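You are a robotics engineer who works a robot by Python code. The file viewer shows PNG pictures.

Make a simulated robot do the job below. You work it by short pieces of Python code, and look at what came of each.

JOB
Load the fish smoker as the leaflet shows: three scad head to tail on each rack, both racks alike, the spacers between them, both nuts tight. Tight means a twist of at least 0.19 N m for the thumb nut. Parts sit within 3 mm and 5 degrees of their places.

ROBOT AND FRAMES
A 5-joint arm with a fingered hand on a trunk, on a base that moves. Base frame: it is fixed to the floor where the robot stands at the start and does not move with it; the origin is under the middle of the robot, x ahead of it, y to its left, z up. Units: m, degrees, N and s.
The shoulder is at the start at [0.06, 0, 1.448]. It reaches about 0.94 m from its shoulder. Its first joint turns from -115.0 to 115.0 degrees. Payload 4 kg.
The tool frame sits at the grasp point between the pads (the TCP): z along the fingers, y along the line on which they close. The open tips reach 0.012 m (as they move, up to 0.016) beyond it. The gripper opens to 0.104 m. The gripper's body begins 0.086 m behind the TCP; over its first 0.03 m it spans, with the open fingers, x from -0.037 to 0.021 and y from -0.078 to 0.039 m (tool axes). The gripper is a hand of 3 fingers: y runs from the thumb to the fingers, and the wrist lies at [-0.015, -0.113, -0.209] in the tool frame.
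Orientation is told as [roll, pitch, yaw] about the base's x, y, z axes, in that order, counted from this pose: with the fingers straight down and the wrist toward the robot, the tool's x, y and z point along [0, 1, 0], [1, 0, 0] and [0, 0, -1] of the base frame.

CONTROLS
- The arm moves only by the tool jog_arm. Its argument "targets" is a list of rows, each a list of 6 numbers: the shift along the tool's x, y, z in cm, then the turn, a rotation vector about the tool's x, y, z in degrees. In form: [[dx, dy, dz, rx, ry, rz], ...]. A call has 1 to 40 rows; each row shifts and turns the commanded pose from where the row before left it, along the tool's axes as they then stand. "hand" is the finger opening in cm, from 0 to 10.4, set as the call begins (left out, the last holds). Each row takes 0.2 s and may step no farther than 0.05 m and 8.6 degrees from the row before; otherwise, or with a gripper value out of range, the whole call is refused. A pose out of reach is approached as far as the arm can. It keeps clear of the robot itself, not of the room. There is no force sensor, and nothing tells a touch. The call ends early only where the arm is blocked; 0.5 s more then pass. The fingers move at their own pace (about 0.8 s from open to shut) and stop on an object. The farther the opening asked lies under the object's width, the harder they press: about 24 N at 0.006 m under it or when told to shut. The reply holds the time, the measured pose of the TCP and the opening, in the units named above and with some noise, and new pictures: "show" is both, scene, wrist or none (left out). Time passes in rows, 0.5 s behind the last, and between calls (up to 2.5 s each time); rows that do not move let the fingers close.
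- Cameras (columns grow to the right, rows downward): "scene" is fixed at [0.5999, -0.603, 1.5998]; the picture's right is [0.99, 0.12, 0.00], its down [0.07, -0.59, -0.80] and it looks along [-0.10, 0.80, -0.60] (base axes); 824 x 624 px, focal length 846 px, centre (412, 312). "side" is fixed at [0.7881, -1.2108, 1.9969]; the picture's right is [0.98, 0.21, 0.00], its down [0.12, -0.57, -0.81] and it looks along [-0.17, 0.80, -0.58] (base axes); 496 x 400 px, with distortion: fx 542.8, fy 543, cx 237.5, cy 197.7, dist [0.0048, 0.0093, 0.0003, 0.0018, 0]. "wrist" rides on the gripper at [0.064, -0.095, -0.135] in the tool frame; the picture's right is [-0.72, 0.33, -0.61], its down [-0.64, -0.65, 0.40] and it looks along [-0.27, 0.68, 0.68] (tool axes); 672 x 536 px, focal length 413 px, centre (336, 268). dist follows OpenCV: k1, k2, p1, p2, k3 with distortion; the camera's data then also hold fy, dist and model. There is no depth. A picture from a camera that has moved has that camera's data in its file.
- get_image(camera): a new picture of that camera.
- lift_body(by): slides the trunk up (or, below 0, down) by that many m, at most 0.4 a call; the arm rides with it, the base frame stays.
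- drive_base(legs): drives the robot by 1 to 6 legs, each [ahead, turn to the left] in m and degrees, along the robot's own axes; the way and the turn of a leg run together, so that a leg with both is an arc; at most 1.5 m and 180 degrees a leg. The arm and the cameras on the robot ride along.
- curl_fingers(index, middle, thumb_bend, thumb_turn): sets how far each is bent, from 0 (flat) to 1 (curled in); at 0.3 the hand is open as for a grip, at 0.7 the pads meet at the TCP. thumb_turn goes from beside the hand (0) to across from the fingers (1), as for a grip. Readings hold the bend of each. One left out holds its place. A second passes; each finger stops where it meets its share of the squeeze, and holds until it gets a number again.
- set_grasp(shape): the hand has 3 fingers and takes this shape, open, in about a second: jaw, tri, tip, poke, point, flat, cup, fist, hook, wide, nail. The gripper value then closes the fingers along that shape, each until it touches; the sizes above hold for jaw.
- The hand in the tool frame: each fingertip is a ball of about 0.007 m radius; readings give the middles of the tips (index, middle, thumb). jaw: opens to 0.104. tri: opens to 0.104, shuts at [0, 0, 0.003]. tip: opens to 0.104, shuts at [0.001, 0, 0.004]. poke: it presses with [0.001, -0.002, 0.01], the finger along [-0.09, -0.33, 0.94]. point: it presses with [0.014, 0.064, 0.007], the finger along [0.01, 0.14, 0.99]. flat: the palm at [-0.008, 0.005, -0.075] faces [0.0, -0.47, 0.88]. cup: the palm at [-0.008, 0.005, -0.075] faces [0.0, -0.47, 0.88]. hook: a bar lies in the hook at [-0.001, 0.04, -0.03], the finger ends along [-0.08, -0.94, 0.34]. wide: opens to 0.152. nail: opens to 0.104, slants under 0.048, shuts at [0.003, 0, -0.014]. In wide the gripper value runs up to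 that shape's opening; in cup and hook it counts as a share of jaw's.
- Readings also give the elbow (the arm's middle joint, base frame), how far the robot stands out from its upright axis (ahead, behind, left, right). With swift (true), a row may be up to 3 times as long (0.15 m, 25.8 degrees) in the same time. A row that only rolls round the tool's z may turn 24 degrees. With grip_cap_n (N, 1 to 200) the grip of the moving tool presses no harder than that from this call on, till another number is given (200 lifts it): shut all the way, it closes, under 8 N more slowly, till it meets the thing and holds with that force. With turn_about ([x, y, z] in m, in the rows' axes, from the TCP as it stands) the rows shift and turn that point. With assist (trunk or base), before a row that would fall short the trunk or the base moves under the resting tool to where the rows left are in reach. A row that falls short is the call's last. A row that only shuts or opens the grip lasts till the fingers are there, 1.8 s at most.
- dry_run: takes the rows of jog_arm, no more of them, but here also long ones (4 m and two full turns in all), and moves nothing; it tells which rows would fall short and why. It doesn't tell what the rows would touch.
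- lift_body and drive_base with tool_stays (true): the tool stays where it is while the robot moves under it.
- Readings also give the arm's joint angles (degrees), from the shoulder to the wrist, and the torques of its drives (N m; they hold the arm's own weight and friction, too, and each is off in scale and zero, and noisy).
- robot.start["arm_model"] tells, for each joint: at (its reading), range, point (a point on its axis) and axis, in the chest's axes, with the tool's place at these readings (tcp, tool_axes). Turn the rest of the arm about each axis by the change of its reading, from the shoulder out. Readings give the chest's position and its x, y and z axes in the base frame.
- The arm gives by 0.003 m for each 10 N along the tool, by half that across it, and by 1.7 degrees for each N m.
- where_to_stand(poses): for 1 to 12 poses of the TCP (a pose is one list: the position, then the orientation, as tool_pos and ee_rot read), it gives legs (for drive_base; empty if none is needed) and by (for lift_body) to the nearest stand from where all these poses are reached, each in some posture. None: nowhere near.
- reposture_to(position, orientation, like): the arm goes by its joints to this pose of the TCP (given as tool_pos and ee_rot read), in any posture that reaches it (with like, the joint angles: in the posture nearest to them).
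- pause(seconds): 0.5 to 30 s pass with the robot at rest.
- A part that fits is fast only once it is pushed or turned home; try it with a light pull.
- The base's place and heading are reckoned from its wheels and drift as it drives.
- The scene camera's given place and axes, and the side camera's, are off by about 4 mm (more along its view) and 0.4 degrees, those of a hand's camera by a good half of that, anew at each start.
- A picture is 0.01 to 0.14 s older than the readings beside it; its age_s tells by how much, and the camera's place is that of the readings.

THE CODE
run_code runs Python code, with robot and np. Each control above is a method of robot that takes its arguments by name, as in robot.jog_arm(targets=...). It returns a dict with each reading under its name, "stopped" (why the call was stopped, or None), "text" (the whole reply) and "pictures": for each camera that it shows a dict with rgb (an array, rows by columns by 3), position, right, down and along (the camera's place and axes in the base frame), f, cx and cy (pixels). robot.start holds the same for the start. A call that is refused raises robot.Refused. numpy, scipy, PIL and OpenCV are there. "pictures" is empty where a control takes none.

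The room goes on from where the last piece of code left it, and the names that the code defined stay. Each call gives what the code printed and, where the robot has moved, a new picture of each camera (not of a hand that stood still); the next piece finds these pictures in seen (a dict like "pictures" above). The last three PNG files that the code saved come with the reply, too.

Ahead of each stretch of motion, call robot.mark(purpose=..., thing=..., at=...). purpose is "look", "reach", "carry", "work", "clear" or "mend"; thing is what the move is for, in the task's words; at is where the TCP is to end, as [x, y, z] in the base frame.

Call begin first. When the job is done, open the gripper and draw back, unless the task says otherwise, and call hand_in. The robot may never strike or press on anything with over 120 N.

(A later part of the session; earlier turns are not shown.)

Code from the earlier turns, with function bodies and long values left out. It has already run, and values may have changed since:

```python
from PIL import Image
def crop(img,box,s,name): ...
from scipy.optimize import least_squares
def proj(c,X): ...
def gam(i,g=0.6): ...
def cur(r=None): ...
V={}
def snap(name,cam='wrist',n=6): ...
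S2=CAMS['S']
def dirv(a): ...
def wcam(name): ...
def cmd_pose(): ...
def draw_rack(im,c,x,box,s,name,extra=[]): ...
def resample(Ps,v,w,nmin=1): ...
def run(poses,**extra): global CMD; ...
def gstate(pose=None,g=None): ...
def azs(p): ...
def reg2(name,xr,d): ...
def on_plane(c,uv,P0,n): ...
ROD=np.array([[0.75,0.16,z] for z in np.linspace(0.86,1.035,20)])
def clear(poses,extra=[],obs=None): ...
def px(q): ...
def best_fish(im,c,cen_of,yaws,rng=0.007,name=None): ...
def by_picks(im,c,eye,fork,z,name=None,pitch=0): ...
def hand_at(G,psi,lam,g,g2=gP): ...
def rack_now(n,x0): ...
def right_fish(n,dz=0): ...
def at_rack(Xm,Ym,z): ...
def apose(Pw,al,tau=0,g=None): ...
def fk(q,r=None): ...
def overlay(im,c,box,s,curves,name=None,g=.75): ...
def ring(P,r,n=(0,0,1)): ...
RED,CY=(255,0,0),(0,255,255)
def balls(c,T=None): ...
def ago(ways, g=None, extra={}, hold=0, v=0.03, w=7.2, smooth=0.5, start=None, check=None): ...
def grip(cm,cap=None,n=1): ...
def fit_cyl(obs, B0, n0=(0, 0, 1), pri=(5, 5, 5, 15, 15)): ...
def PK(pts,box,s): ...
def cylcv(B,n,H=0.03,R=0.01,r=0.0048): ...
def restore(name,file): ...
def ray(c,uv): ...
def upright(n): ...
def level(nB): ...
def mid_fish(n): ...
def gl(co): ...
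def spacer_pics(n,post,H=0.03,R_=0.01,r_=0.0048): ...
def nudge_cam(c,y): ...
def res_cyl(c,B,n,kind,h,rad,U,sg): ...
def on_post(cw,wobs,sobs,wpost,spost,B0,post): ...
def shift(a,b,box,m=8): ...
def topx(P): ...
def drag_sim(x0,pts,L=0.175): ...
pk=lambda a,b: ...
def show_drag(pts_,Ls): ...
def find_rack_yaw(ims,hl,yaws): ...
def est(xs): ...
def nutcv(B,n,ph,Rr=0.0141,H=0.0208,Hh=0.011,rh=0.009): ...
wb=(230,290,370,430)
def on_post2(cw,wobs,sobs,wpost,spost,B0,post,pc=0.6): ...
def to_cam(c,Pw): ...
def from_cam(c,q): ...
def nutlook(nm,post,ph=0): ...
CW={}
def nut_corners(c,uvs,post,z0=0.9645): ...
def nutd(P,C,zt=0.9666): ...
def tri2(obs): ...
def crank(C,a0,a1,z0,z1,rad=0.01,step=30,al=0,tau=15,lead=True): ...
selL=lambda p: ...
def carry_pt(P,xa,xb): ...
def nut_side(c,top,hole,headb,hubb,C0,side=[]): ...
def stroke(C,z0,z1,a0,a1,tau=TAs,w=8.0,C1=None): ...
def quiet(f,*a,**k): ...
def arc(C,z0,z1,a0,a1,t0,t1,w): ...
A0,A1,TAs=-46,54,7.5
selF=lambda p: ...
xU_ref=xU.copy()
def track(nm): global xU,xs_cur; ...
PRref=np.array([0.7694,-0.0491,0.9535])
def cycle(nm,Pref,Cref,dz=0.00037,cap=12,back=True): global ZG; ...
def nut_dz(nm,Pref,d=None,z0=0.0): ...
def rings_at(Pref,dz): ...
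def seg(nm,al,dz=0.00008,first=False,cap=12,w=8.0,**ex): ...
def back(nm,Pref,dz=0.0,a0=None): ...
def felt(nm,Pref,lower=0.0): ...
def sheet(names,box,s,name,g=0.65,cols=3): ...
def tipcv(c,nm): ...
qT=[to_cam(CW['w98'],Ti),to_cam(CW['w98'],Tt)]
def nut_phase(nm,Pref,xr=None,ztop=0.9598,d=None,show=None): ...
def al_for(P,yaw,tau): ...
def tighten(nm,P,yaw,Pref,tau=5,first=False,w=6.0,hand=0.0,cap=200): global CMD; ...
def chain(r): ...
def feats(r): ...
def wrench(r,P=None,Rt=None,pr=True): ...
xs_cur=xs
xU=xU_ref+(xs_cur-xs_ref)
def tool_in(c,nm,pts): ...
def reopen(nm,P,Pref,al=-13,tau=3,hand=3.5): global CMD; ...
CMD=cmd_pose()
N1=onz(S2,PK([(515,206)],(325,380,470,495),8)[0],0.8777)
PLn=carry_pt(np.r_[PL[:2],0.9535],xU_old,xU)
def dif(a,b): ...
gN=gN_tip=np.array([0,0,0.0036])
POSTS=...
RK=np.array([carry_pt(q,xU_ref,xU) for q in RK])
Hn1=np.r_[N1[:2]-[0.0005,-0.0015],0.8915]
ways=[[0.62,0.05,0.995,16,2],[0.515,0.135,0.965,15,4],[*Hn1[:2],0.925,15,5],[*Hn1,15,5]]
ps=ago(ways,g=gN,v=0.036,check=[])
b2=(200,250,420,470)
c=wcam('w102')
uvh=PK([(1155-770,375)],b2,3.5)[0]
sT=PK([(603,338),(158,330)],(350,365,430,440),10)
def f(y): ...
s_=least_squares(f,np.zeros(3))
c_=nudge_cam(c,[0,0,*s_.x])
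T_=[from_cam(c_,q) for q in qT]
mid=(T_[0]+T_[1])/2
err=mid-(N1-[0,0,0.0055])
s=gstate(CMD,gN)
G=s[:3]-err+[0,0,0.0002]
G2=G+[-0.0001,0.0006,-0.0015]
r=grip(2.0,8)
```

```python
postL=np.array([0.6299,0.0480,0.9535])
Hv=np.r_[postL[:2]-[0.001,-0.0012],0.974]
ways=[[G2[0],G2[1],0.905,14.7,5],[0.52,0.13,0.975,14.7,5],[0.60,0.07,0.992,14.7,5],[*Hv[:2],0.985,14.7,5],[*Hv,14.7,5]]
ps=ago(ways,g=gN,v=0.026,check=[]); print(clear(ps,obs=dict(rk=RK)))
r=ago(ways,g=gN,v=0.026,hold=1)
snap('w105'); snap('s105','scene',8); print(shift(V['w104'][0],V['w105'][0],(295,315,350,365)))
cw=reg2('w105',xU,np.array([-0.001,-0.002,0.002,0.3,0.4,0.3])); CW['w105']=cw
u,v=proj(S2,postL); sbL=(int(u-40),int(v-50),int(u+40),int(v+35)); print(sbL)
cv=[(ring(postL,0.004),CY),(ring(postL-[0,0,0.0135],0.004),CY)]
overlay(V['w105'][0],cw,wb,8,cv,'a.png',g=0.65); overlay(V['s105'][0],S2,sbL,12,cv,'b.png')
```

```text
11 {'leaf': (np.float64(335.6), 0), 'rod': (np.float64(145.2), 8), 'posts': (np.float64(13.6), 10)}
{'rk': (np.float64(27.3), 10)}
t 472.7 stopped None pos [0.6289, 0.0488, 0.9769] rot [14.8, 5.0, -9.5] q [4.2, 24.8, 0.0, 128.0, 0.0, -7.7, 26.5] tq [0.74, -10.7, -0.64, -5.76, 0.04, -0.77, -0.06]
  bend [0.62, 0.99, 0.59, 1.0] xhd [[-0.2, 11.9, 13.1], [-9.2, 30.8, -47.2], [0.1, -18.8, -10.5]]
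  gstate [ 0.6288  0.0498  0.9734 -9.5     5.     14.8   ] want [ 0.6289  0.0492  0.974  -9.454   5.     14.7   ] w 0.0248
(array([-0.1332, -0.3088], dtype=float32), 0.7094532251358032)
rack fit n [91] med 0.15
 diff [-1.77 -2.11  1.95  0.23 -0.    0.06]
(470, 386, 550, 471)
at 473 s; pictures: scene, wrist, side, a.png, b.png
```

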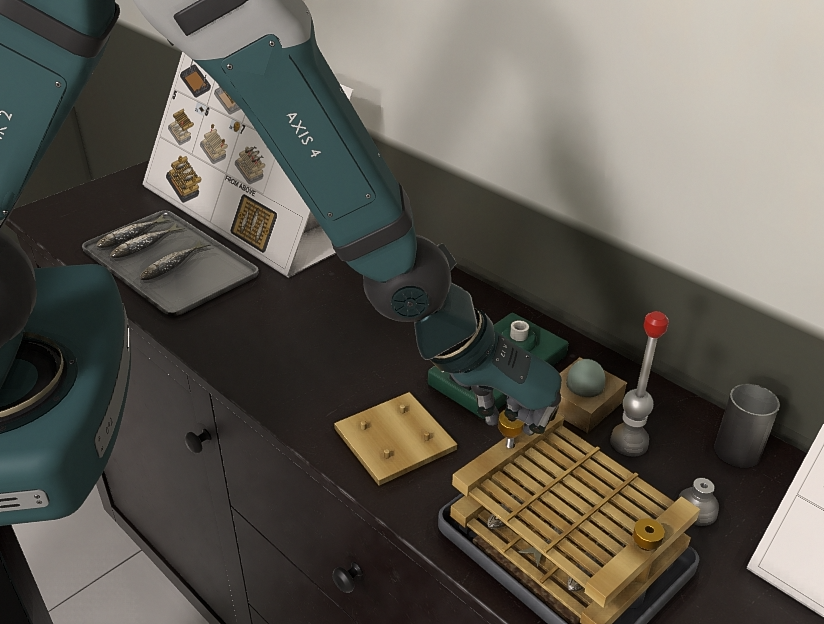

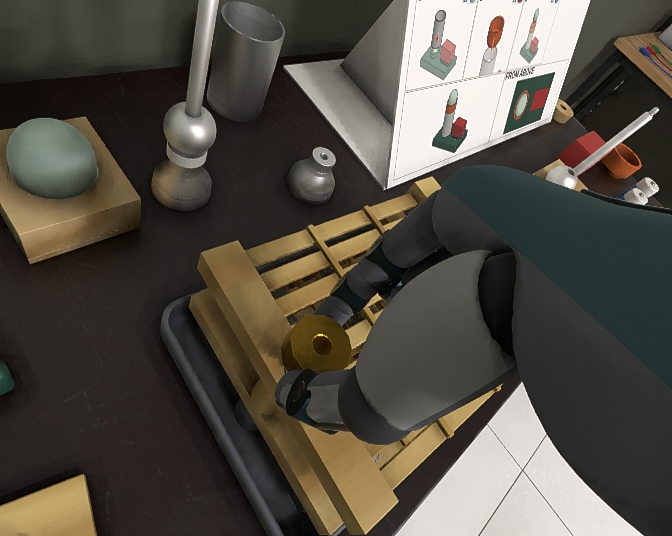

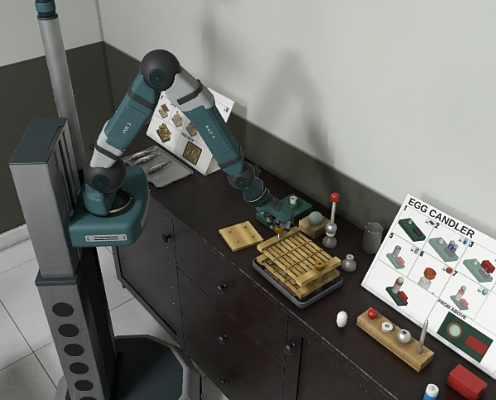

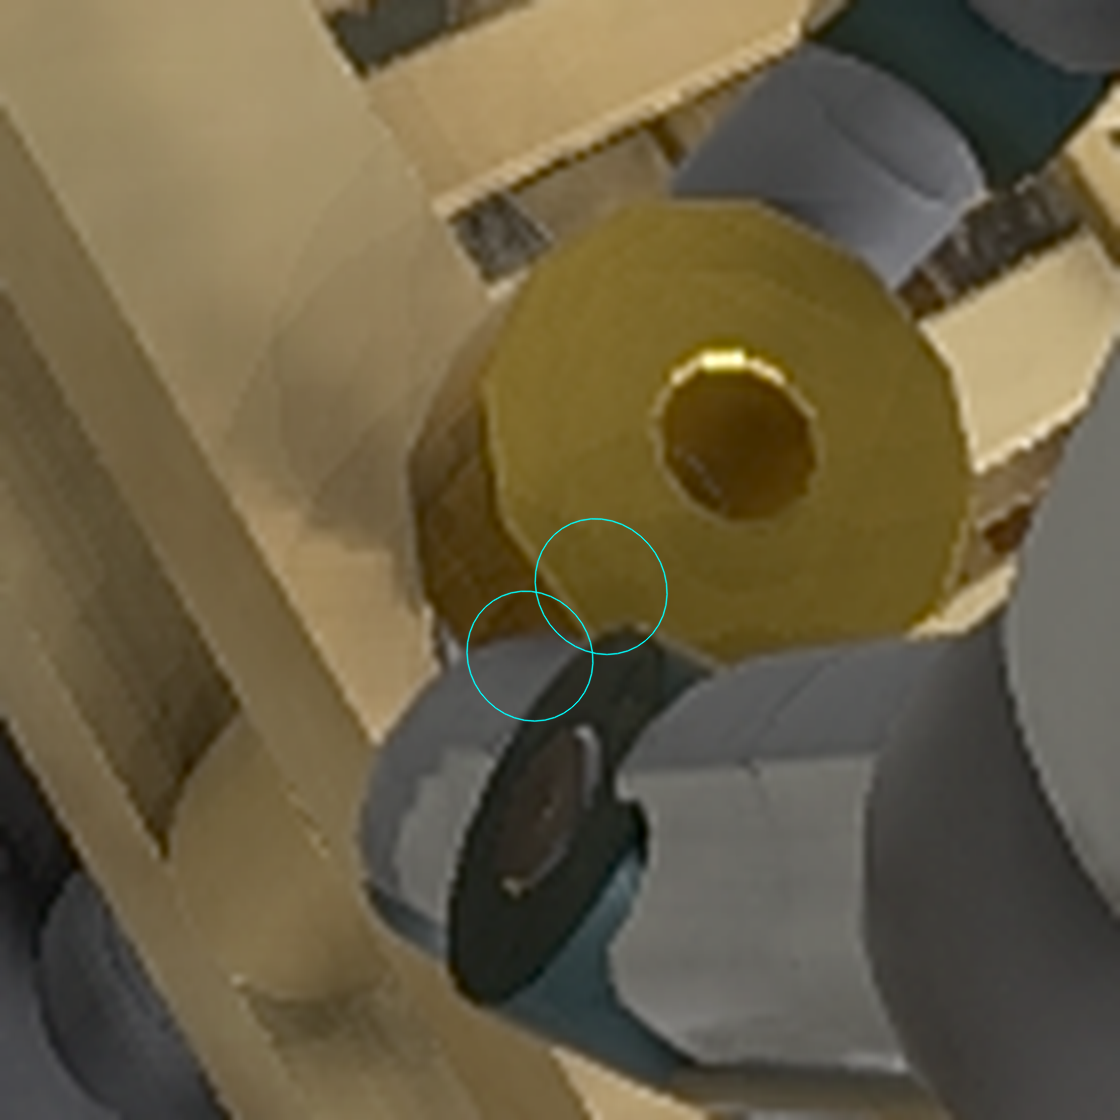

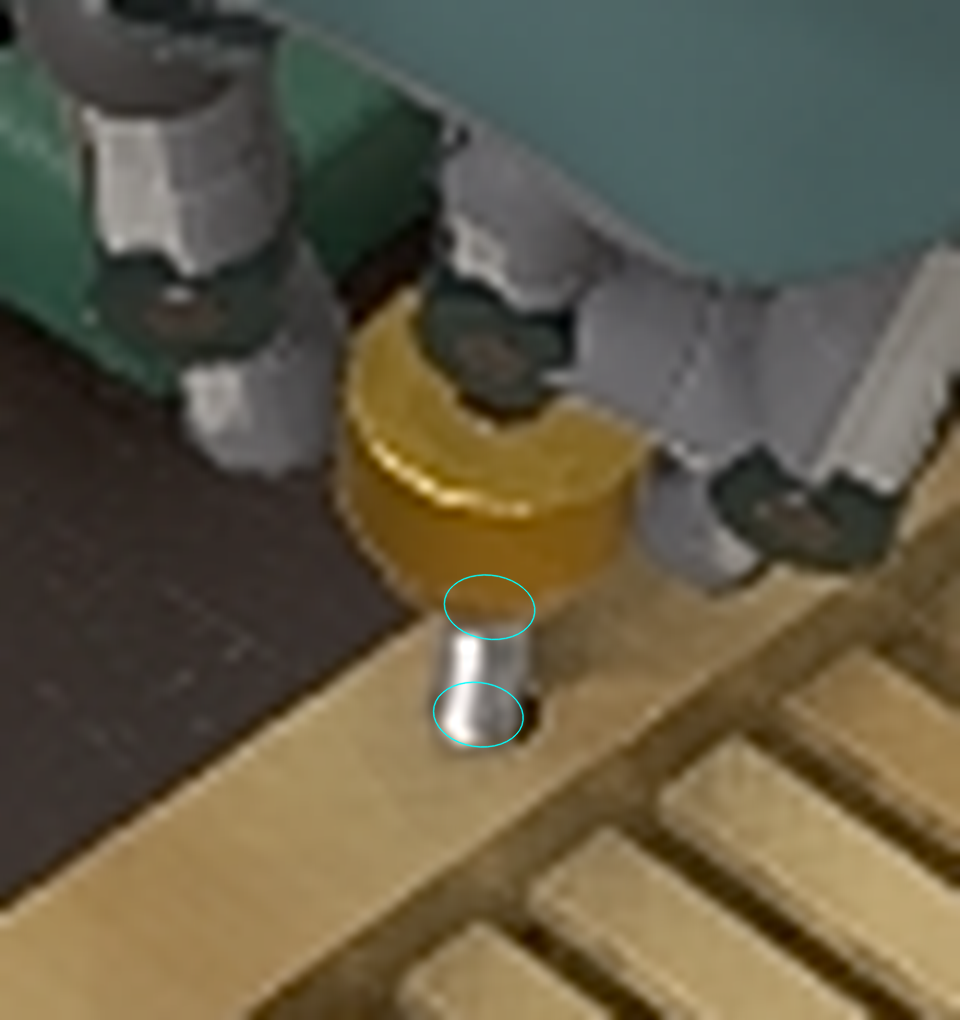

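```python
Hn=0.020; Hh=0.0112
wobs=[('ring',Hn,0.0140,PK([(482,385),(525,272),(627,200),(750,203),(865,268),(947,368),(975,495),(940,597),(497,510)],wb,8),0.3),
      ('ring',Hn-Hh,0.0140,PK([(408,470),(425,597)],wb,8),0.4),
      ('ring',Hn,0.0044,PK([(655,420),(725,350),(818,440),(750,520)],wb,8),0.4)]
sobs=[('ring',Hn,0.0138,PK([(350,345),(350,400),(380,455),(440,495),(520,512),(600,495),(640,450)],sbL,12),0.5),
      ('ring',Hn-Hh,0.0138,PK([(338,480),(360,540),(420,590),(490,603),(570,590),(620,545)],sbL,12),0.7)]
p,R=V['w105'][2]; B0=p+R@gN-[0,0,0.016]
for wp in ([],PK([(449,650)],wb,8)):
    B,n,c1,c2=on_post2(cw,wobs,sobs,wp,PK([(437,700),(527,690),(441,640),(531,640)],sbL,12),B0,postL)
    cv=nutcv(B,n,0,Rr=0.014,H=Hn,Hh=Hh,rh=0.0088)+[(ring(postL,0.004),CY),(ring(postL-[0,0,0.0135],0.004),CY),(ring(PLn-[0,0,0.0135],0.005),(255,0,255))]
    if not len(wp): overlay(V['w105'][0],c1,wb,8,cv,'a.png'); overlay(V['s105'][0],c2,sbL,12,cv,'b.png'); BL=B.copy()
draw_rack(V['w105'][0],cw,xU,(150,170,520,536),3,'c.png')
```

```text
rms 0.55 bottom - post top [-1.84  1.82  4.81] tilt [ 2.5 -2.2] sd [0.69 0.83 0.67 1.72 1.48] nuis [-0.05 -0.   -0.22 -0.07 -0.09 -0.   -1.24]
[-0.3 -0.3  0.3 -0.2 -0.6  0.3  0.4 -1.1  0.4 -0.   0.5  0.1  1.2  1.1  0.2  0.5 -0.6 -0.3 -0.1  0.2  0.2 -1.  -0.8  0.1  1.   0.5  0.2 -0.7 -0.6  0.1  0.
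 -0.3]
rms 0.56 bottom - post top [-1.73  2.21  4.55] tilt [ 2.4 -2.4] sd [0.67 0.57 0.54 1.7  1.46] nuis [-0.03 -0.06 -0.23  0.16 -0.15 -0.   -1.08]
[-0.3 -0.3  0.3 -0.2 -0.6  0.3  0.3 -1.1  0.3 -0.1  0.4  0.1  1.2  1.1  0.1 -0.3  0.6 -0.5 -0.2 -0.   0.2  0.2 -1.1 -0.7  0.1  1.   0.6  0.2 -0.7 -0.6  0.1
 -0.  -0.3]
at 473 s; pictures: a.png, b.png, c.png
```

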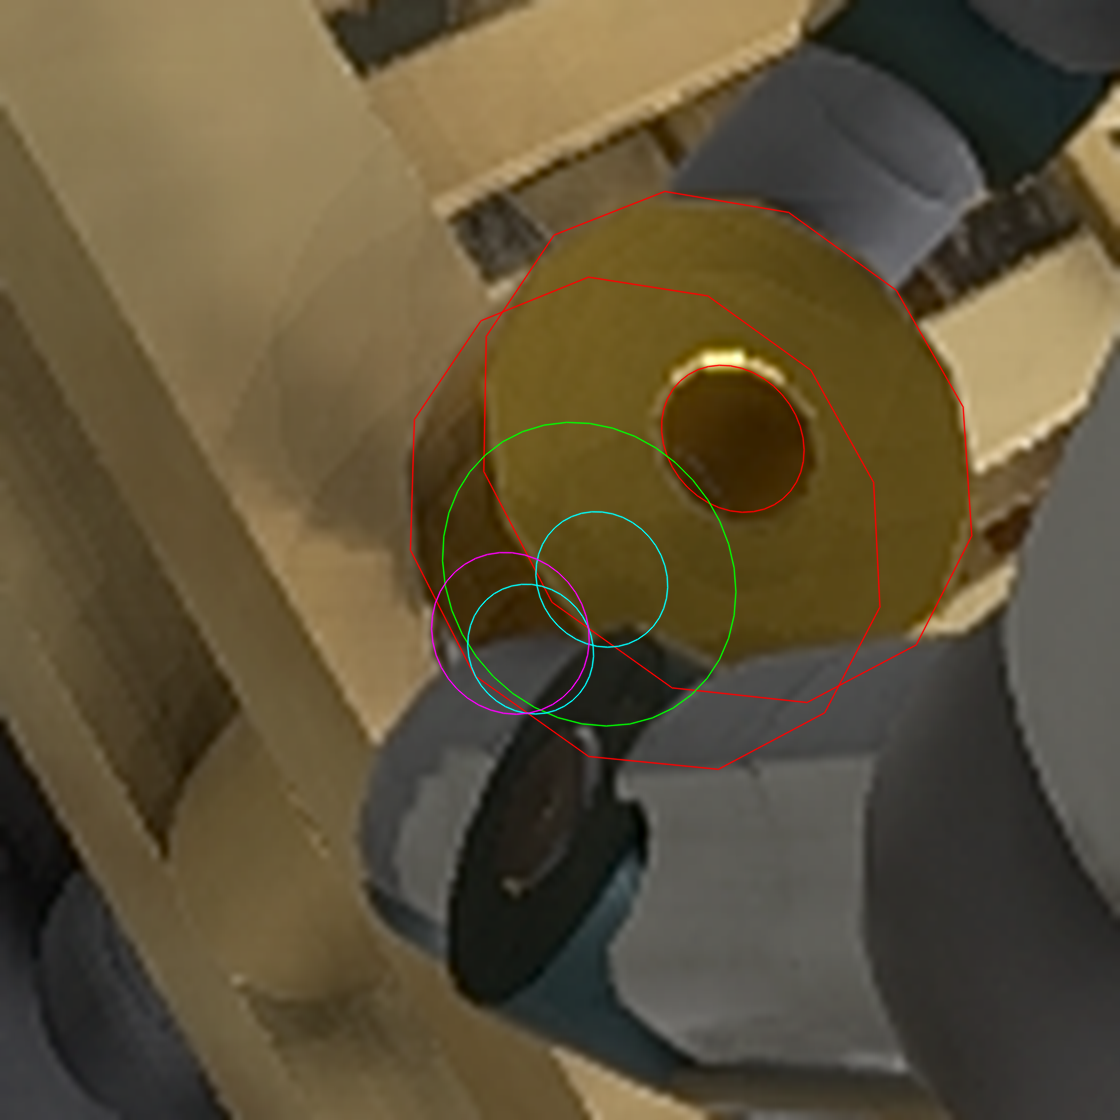

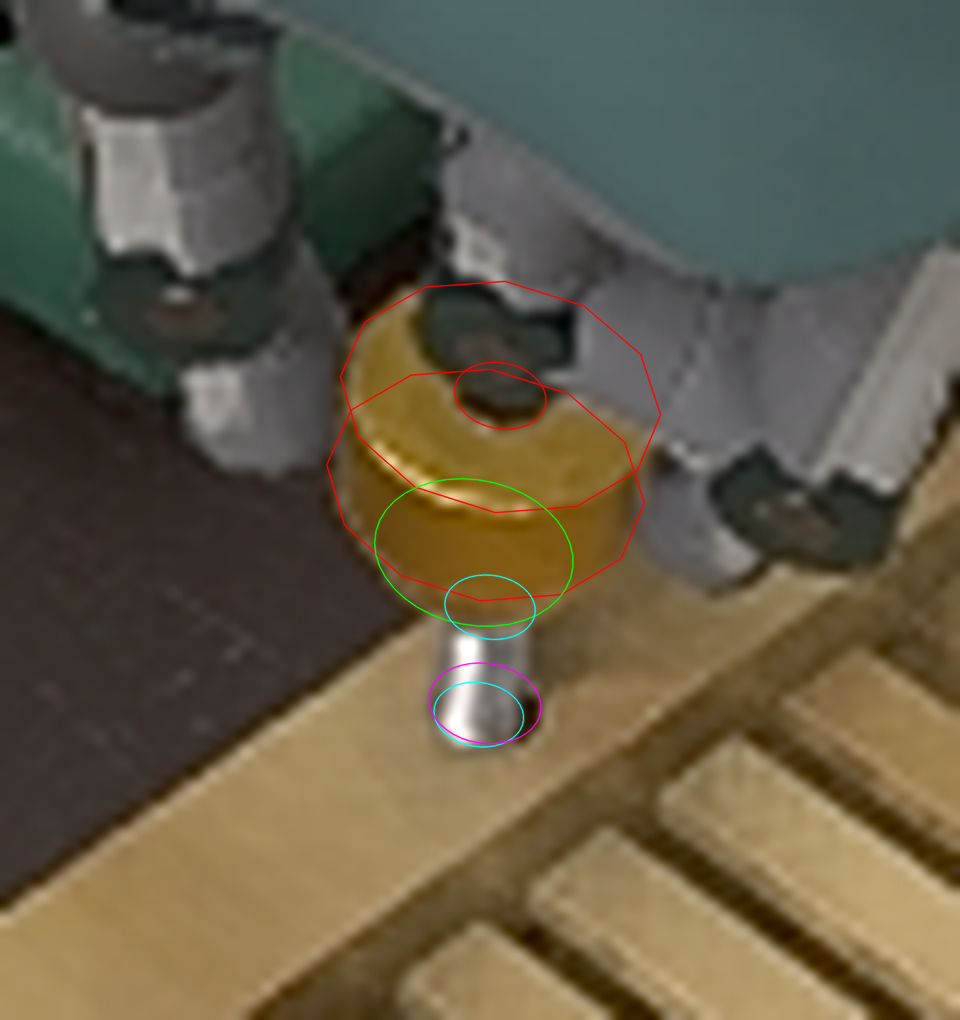

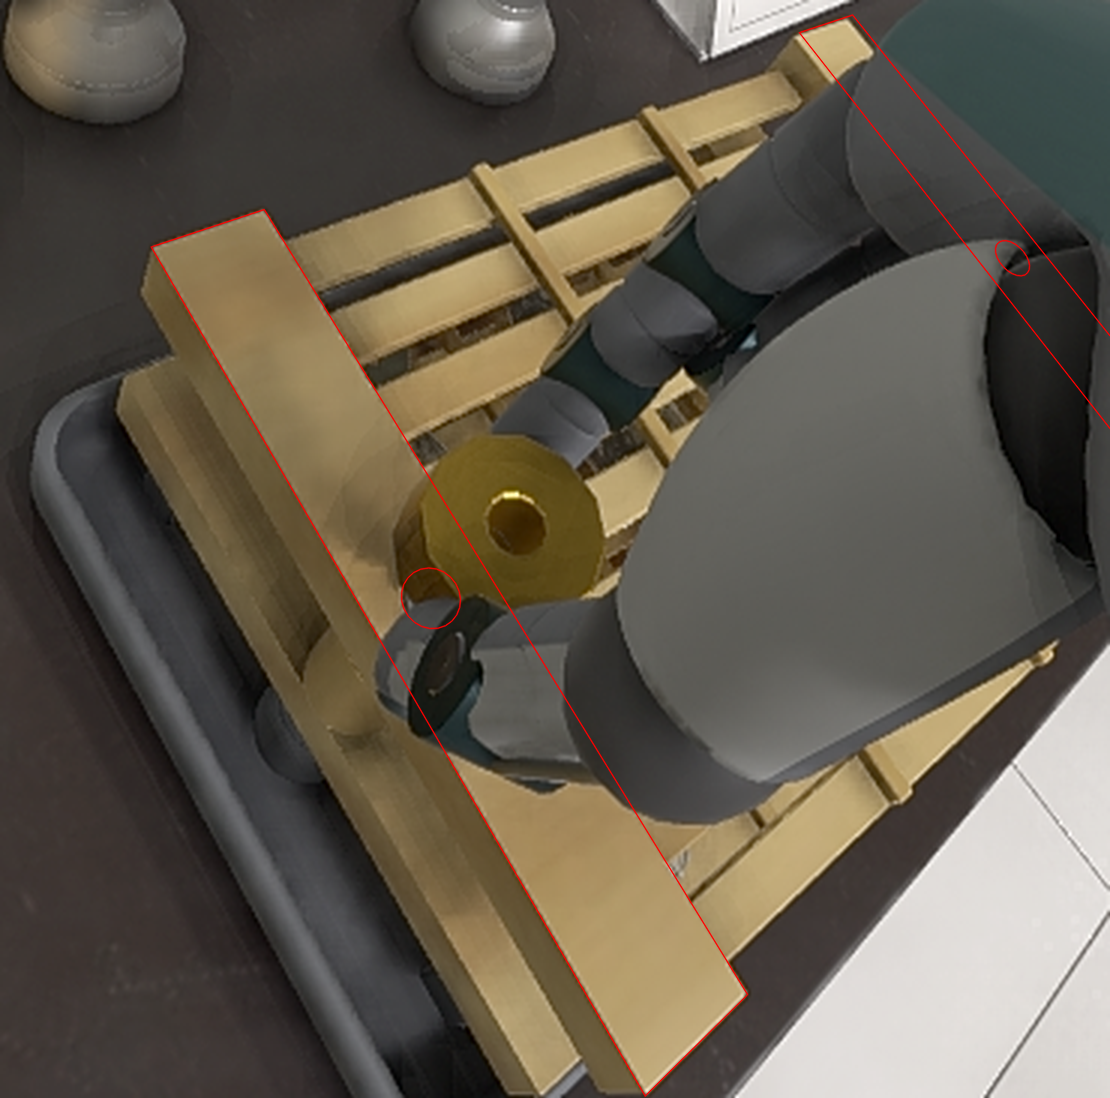

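```python
postL=np.r_[PLn[:2]+[-0.0006,-0.0009],0.9535]
qBL=to_cam(cw,BL+[0.0002,-0.0002,0])
s=gstate(CMD,gN); tgt=s[:3]+[0.0014,-0.0010,-0.003]
r=ago([[*tgt,14.7,5]],g=gN,v=0.003,hold=1)
def lookL(nm):
    snap('w'+nm,n=4); snap('s'+nm,'scene',6); cw=quiet(reg2,'w'+nm,xU,np.array([-0.0018,-0.002,0.002,0.23,0,0.06])); CW['w'+nm]=cw; B=from_cam(cw,qBL)
    print('bottom-post',((B-postL)*1000).round(2),'in hand',shift(V['w105'][0],V['w'+nm][0],(305,325,340,360)),'scene',shift(V['s105'][0],V['s'+nm][0],(499,420,521,434)))
    cv=nutcv(B,[0,0,1],15,Rr=0.014,H=Hn,Hh=Hh,rh=0.0088)+[(ring(postL,0.004),CY),(ring(postL-[0,0,0.0135],0.004),CY)]
    Image.fromarray(np.hstack([overlay(V['w'+nm][0],cw,wb,5.5,cv)[:765],overlay(V['s'+nm][0],S2,sbL,9,cv)])).save('a.png'); return B
B=lookL('106')
```

```text
t 473.5 stopped None pos [0.6305, 0.046, 0.9732] rot [14.7, 4.8, -9.7] q [4.4, 25.3, 0.0, 127.8, 0.0, -7.9, 26.3] tq [-0.06, -9.99, -0.6, -6.1, 0.06, -0.76, 0.02]
  bend [0.62, 0.99, 0.59, 1.0] xhd [[-0.2, 11.9, 13.1], [-9.2, 30.8, -47.2], [0.1, -18.8, -10.5]]
  gstate [ 0.6304  0.0469  0.9697 -9.7     4.8    14.7   ] want [ 0.6303  0.0482  0.971  -9.6046  5.     14.7   ] w 0.0248
bottom-post [ 0.15 -0.6   2.62] in hand (array([-0.0038, -0.0002], dtype=float32), 0.9991012811660767) scene (array([1.4923, 2.7985], dtype=float32), 0.8058388233184814)
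at 474 s; pictures: scene, wrist, side, a.png
```

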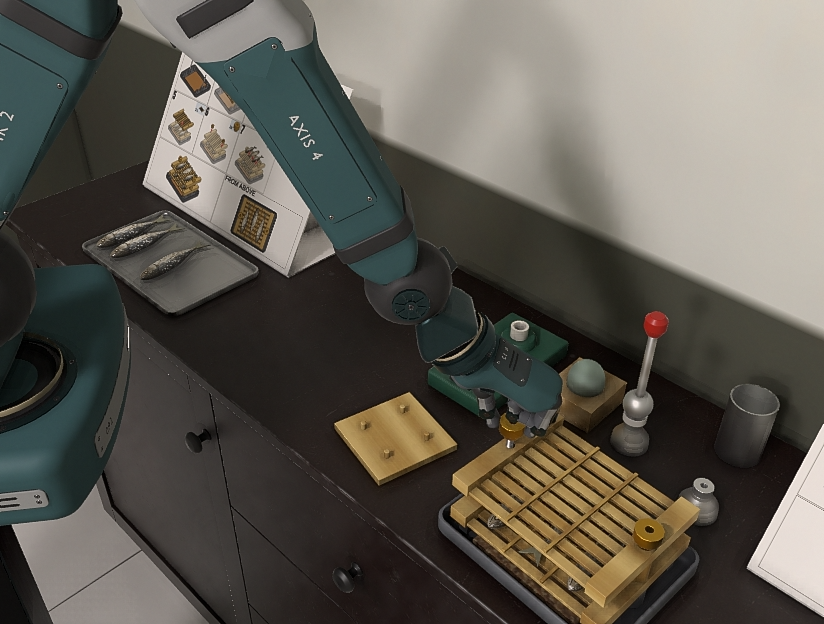

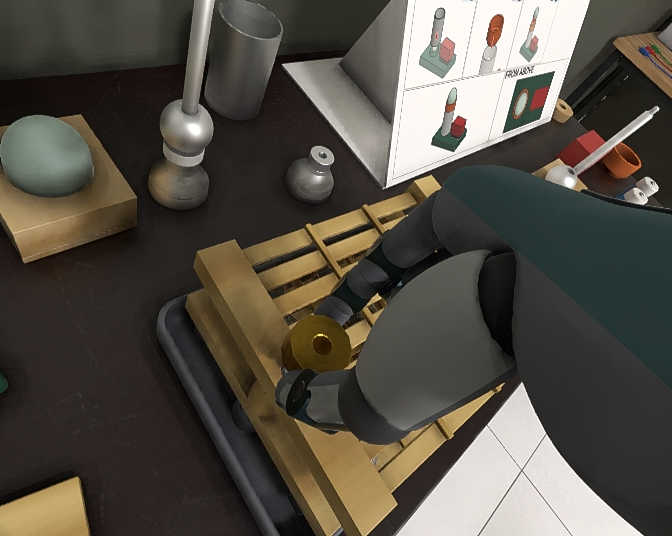

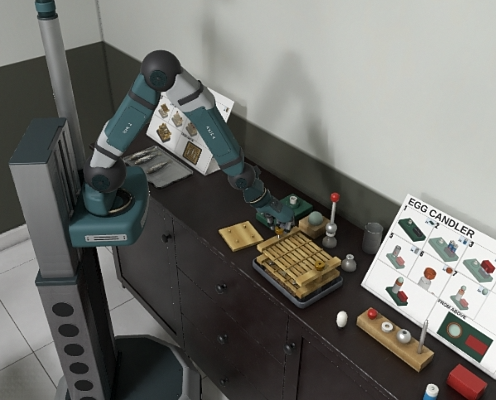

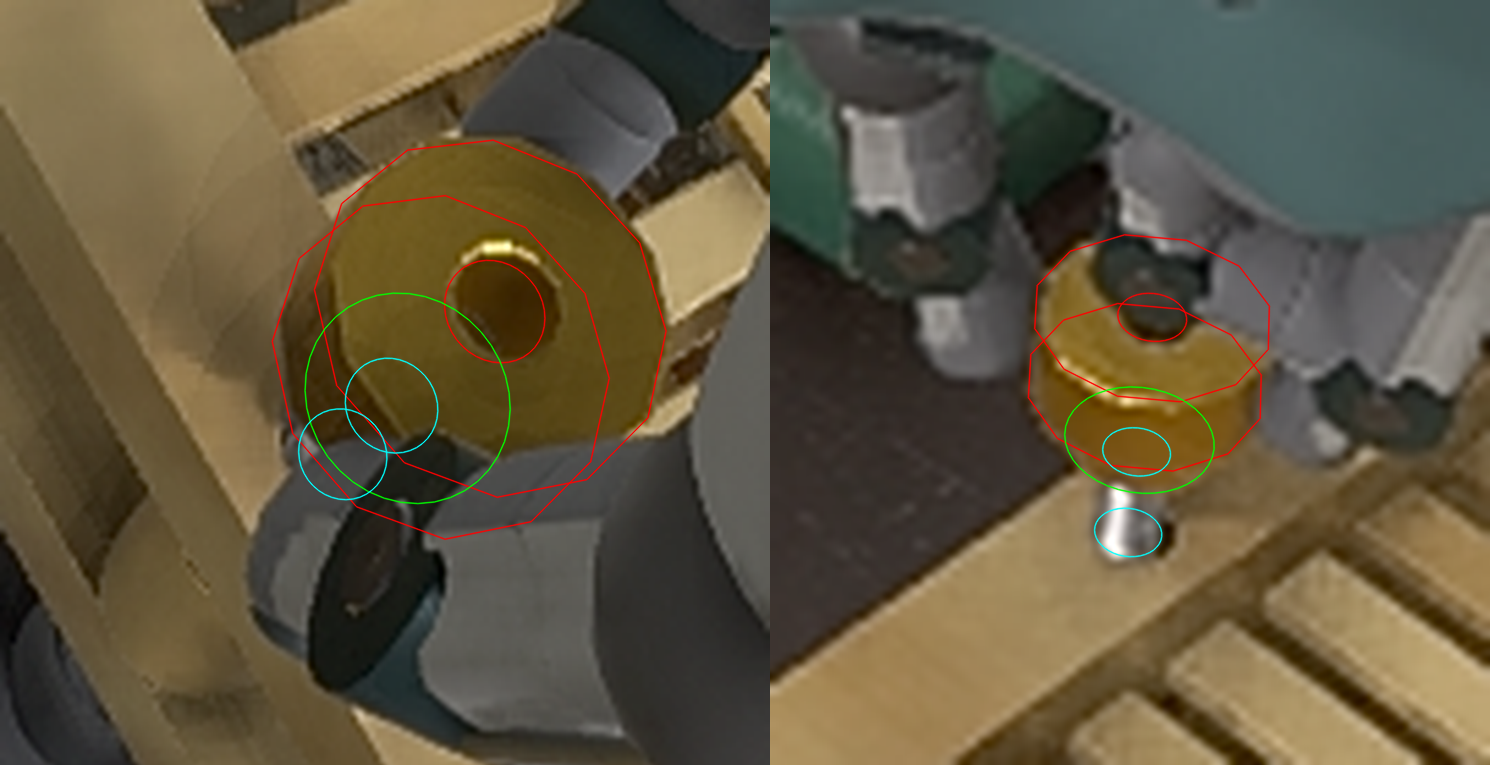

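```python
s=gstate(CMD,gN); tgt=s[:3]+[-0.0002,0.0006,-0.0058]
r=ago([[*tgt,14.7,5]],g=gN,v=0.0025)
B=lookL('107'); sh=shift(V['w105'][0],V['w107'][0],(305,325,340,360))
if np.linalg.norm(sh[0])<1.0:
    s=gstate(CMD,gN); e=B-postL; tgt=s[:3]+[-e[0]*0.5,-e[1]*0.5,-(e[2]+0.0091)-0.0012]
    r=ago([[*tgt,14.7,5]],g=gN,v=0.0025); B=lookL('108'); wrench(r)
```

```text
t 474.4 stopped None pos [0.6302, 0.0476, 0.9673] rot [14.8, 4.8, -9.5] q [4.4, 26.3, 0.0, 127.7, 0.0, -8.9, 26.4] tq [0.2, -10.49, -0.57, -6.0, 0.01, -0.76, 0.02]
  bend [0.62, 0.99, 0.59, 1.0] xhd [[-0.2, 11.9, 13.1], [-9.2, 30.8, -47.2], [0.1, -18.8, -10.5]]
  gstate [ 0.6301  0.0486  0.9638 -9.5     4.8    14.8   ] want [ 0.6301  0.0488  0.9652 -9.5167  5.     14.7   ] w 0.0248
bottom-post [ 0.1   0.19 -3.82] in hand (array([-0.0067,  0.009 ], dtype=float32), 0.9981361627578735) scene (array([1.1395, 6.8597], dtype=float32), 0.832333505153656)
t 475.4 stopped None pos [0.63, 0.0472, 0.9622] rot [14.8, 4.8, -9.5] q [4.4, 27.2, 0.0, 127.7, 0.0, -9.8, 26.4] tq [0.77, -11.01, -0.92, -5.68, 0.11, -0.76, -0.02]
  bend [0.62, 0.98, 0.59, 1.0] xhd [[-0.2, 11.9, 13.1], [-9.6, 31.2, -46.1], [1.1, -19.7, -11.8]]
  gstate [ 0.6299  0.0482  0.9587 -9.5     4.8    14.8   ] want [ 0.63    0.0487  0.9587 -9.5242  5.     14.7   ] w 0.025
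bottom-post [-0.21  0.38 -9.34] in hand (array([-1.611 ,  0.3121], dtype=float32), 0.8542975187301636) scene (array([ 6.2523, -6.0827], dtype=float32), 0.43277841806411743)
  F [-0.1 -0.8  0.9] M [-0.   -0.03 -0.02] cw twist 0.02 +- 0.07 e [ 0.37 -0.43 -0.04 -0.09 -0.  ]
at 475 s; pictures: scene, wrist, side, a.png
```

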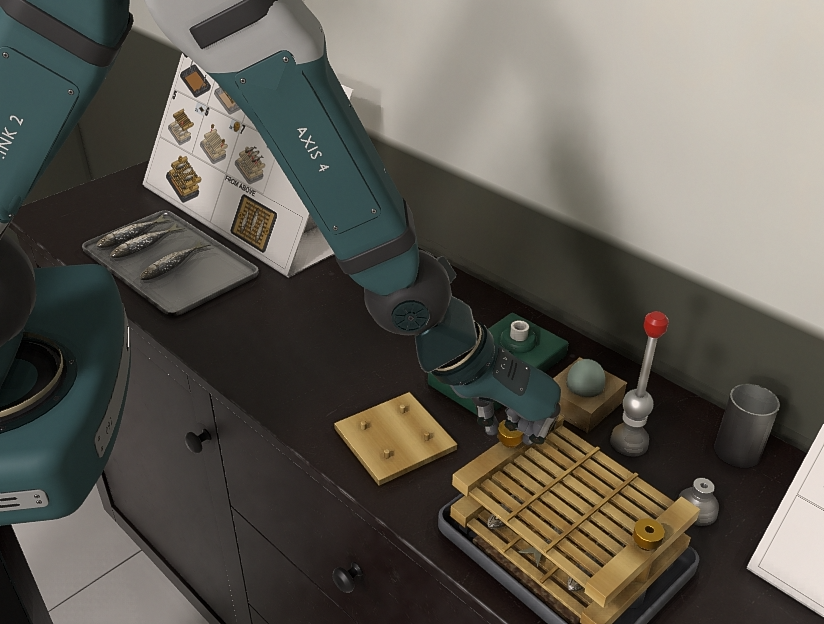

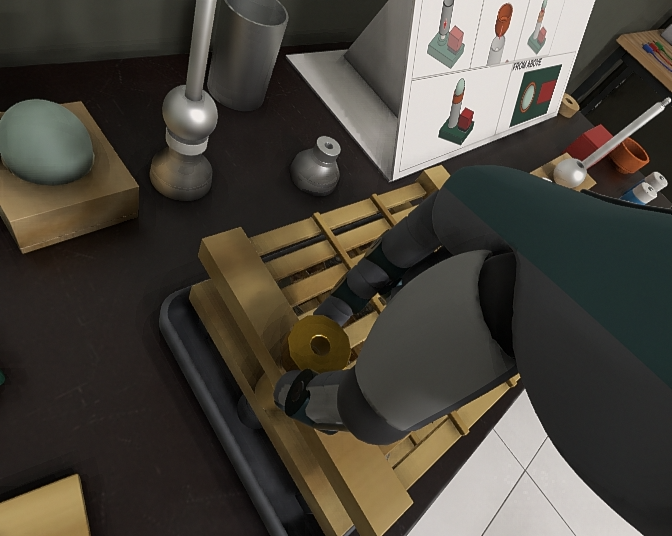

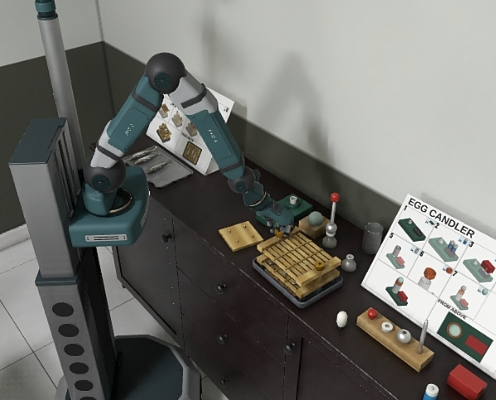

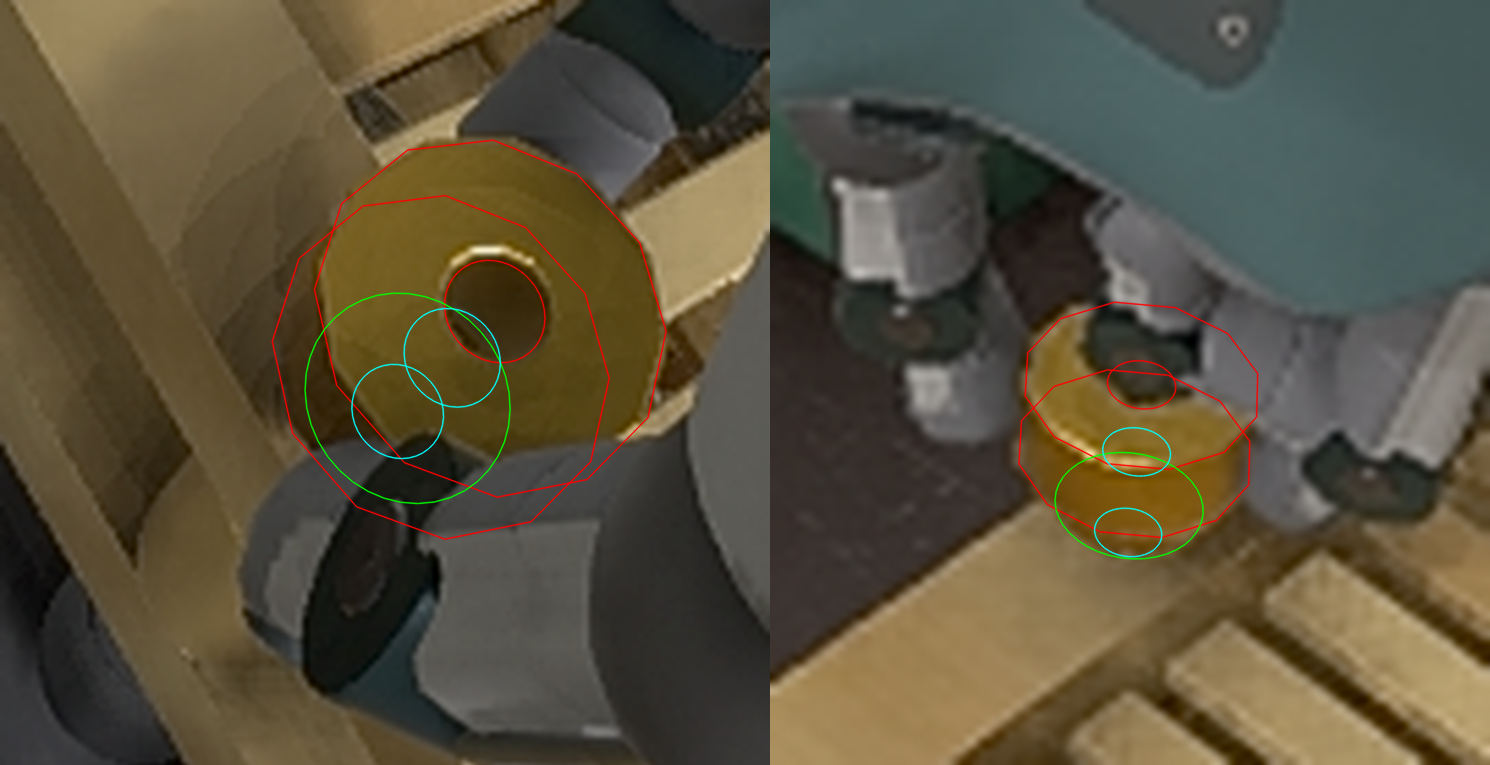

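```python
PLref=carry_pt(postL,xU,xU_ref); xs_L0=xs_cur.copy()
selF=lambda p:(p[1]<-0.02 and p[0]>-0.07) or p[0]>0.0
d=track('L00'); print(d)
def pathA(s,P1,a1,t1,w,comp=0.0,blend=1.0):
    rad=dirv(azs(P1)); D=[]
    for t in np.linspace(0,1,80):
        al=s[5]+(a1-s[5])*t; P=s[:3]+(P1-s[:3])*min(1,t*blend)+rad*comp*(max(al,0)-max(s[5],0))/54
        D.append(apose(P,al,s[4]+(t1-s[4])*t,gN))
    return resample(D,0.03,w,1)
def turn(nm,a1=54,w=12,dz=0.0003,cap=12,close=True):
    global CMD
    s=gstate(CMD,gN); ex=dict(hand=2.0,grip_cap_n=cap)
    r=quiet(run,pathA(s,s[:3]-[0,0,dz],a1,s[4],w,comp=0.001),swift=True,**ex); W=wrench(r,pr=False)
    print(nm,'turn t',r['time_s'],r['stopped'],'F',W[:3].round(1),'twist',(-W[5]).round(2),'w',r['width']); return r
def ret(nm,P,Pref,w=13.5):
    global CMD
    CMD=cmd_pose(); s=gstate(CMD,gN)
    r=quiet(run,pathA(s,P,A0,TAs,w,blend=1.5),swift=True,hand=3.8,grip_cap_n=200)
    d=track(nm); snap('w'+nm,n=3); z=nut_dz('w'+nm,Pref,d=DAL); c=CW['w'+nm]; C=carry_pt(Pref,xU_ref,xU)
    T_=[from_cam(c,q) for q in qT]; mid=(T_[0]+T_[1])/2-np.r_[C[:2],0.9586+z[0]/1000]
    print('   back t',r['time_s'],r['stopped'],'smoker',d,'nut',z,'mid',(mid*1000).round(1)); return z,mid,d
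DAL=np.array([-0.002,0.0026,0.003,0.3,0.3,-0.07])
s=gstate(CMD,gN); PG=np.r_[s[:2]+[-0.0008,0.0008],0.9598]
print([clear([apose(PG-[0,0,0.0045],a,7.5,gN)],obs=dict(rk=RK,rod=ROD,posts=POSTS[6:])) for a in(-46,0,54)])
robot.mark(purpose='work',thing='screw the left thumb nut down',at=list(map(float,apose(PG,54,5,gN)[0])))
r=turn('L0',w=9,dz=0.0001)
z,mid,d=ret('L0',PG,PLref)
overlay(V['wL0'][0],CW['wL0'],wb,8,rings_at(PLref,z[0]/1000)+[(ring(from_cam(CW['wL0'],q),0.007,CW['wL0']['along']),CY) for q in qT],'a.png',g=0.6); overlay(V['sL0'][0],S2,sbL,12,rings_at(PLref,z[0]/1000)+[(ring(from_cam(CW['wL0'],q),0.007,S2['along']),CY) for q in qT],'b.png')
```

```text
[-2.08 -9.53 -4.59]
[{'rk': (np.float64(12.2), 0), 'rod': (np.float64(135.9), 0), 'posts': (np.float64(169.3), 0)}, {'rk': (np.float64(8.6), 0), 'rod': (np.float64(120.5), 0), 'posts': (np.float64(142.1), 0)}, {'rk': (np.float64(11.0), 0), 'rod': (np.float64(157.8), 0), 'posts': (np.float64(128.9), 0)}]
L0 turn t 477.3 None F [ 2.5  0.  -1.1] twist 0.11 w 0.0223
   back t 480.3 None smoker [-2.07 -9.52 -4.59] nut (np.float64(-0.05), np.float64(-0.5), np.float64(5.32)) mid [ 0.3  1.2 -0.1]
at 480 s; pictures: scene, wrist, side, a.png, b.png
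```

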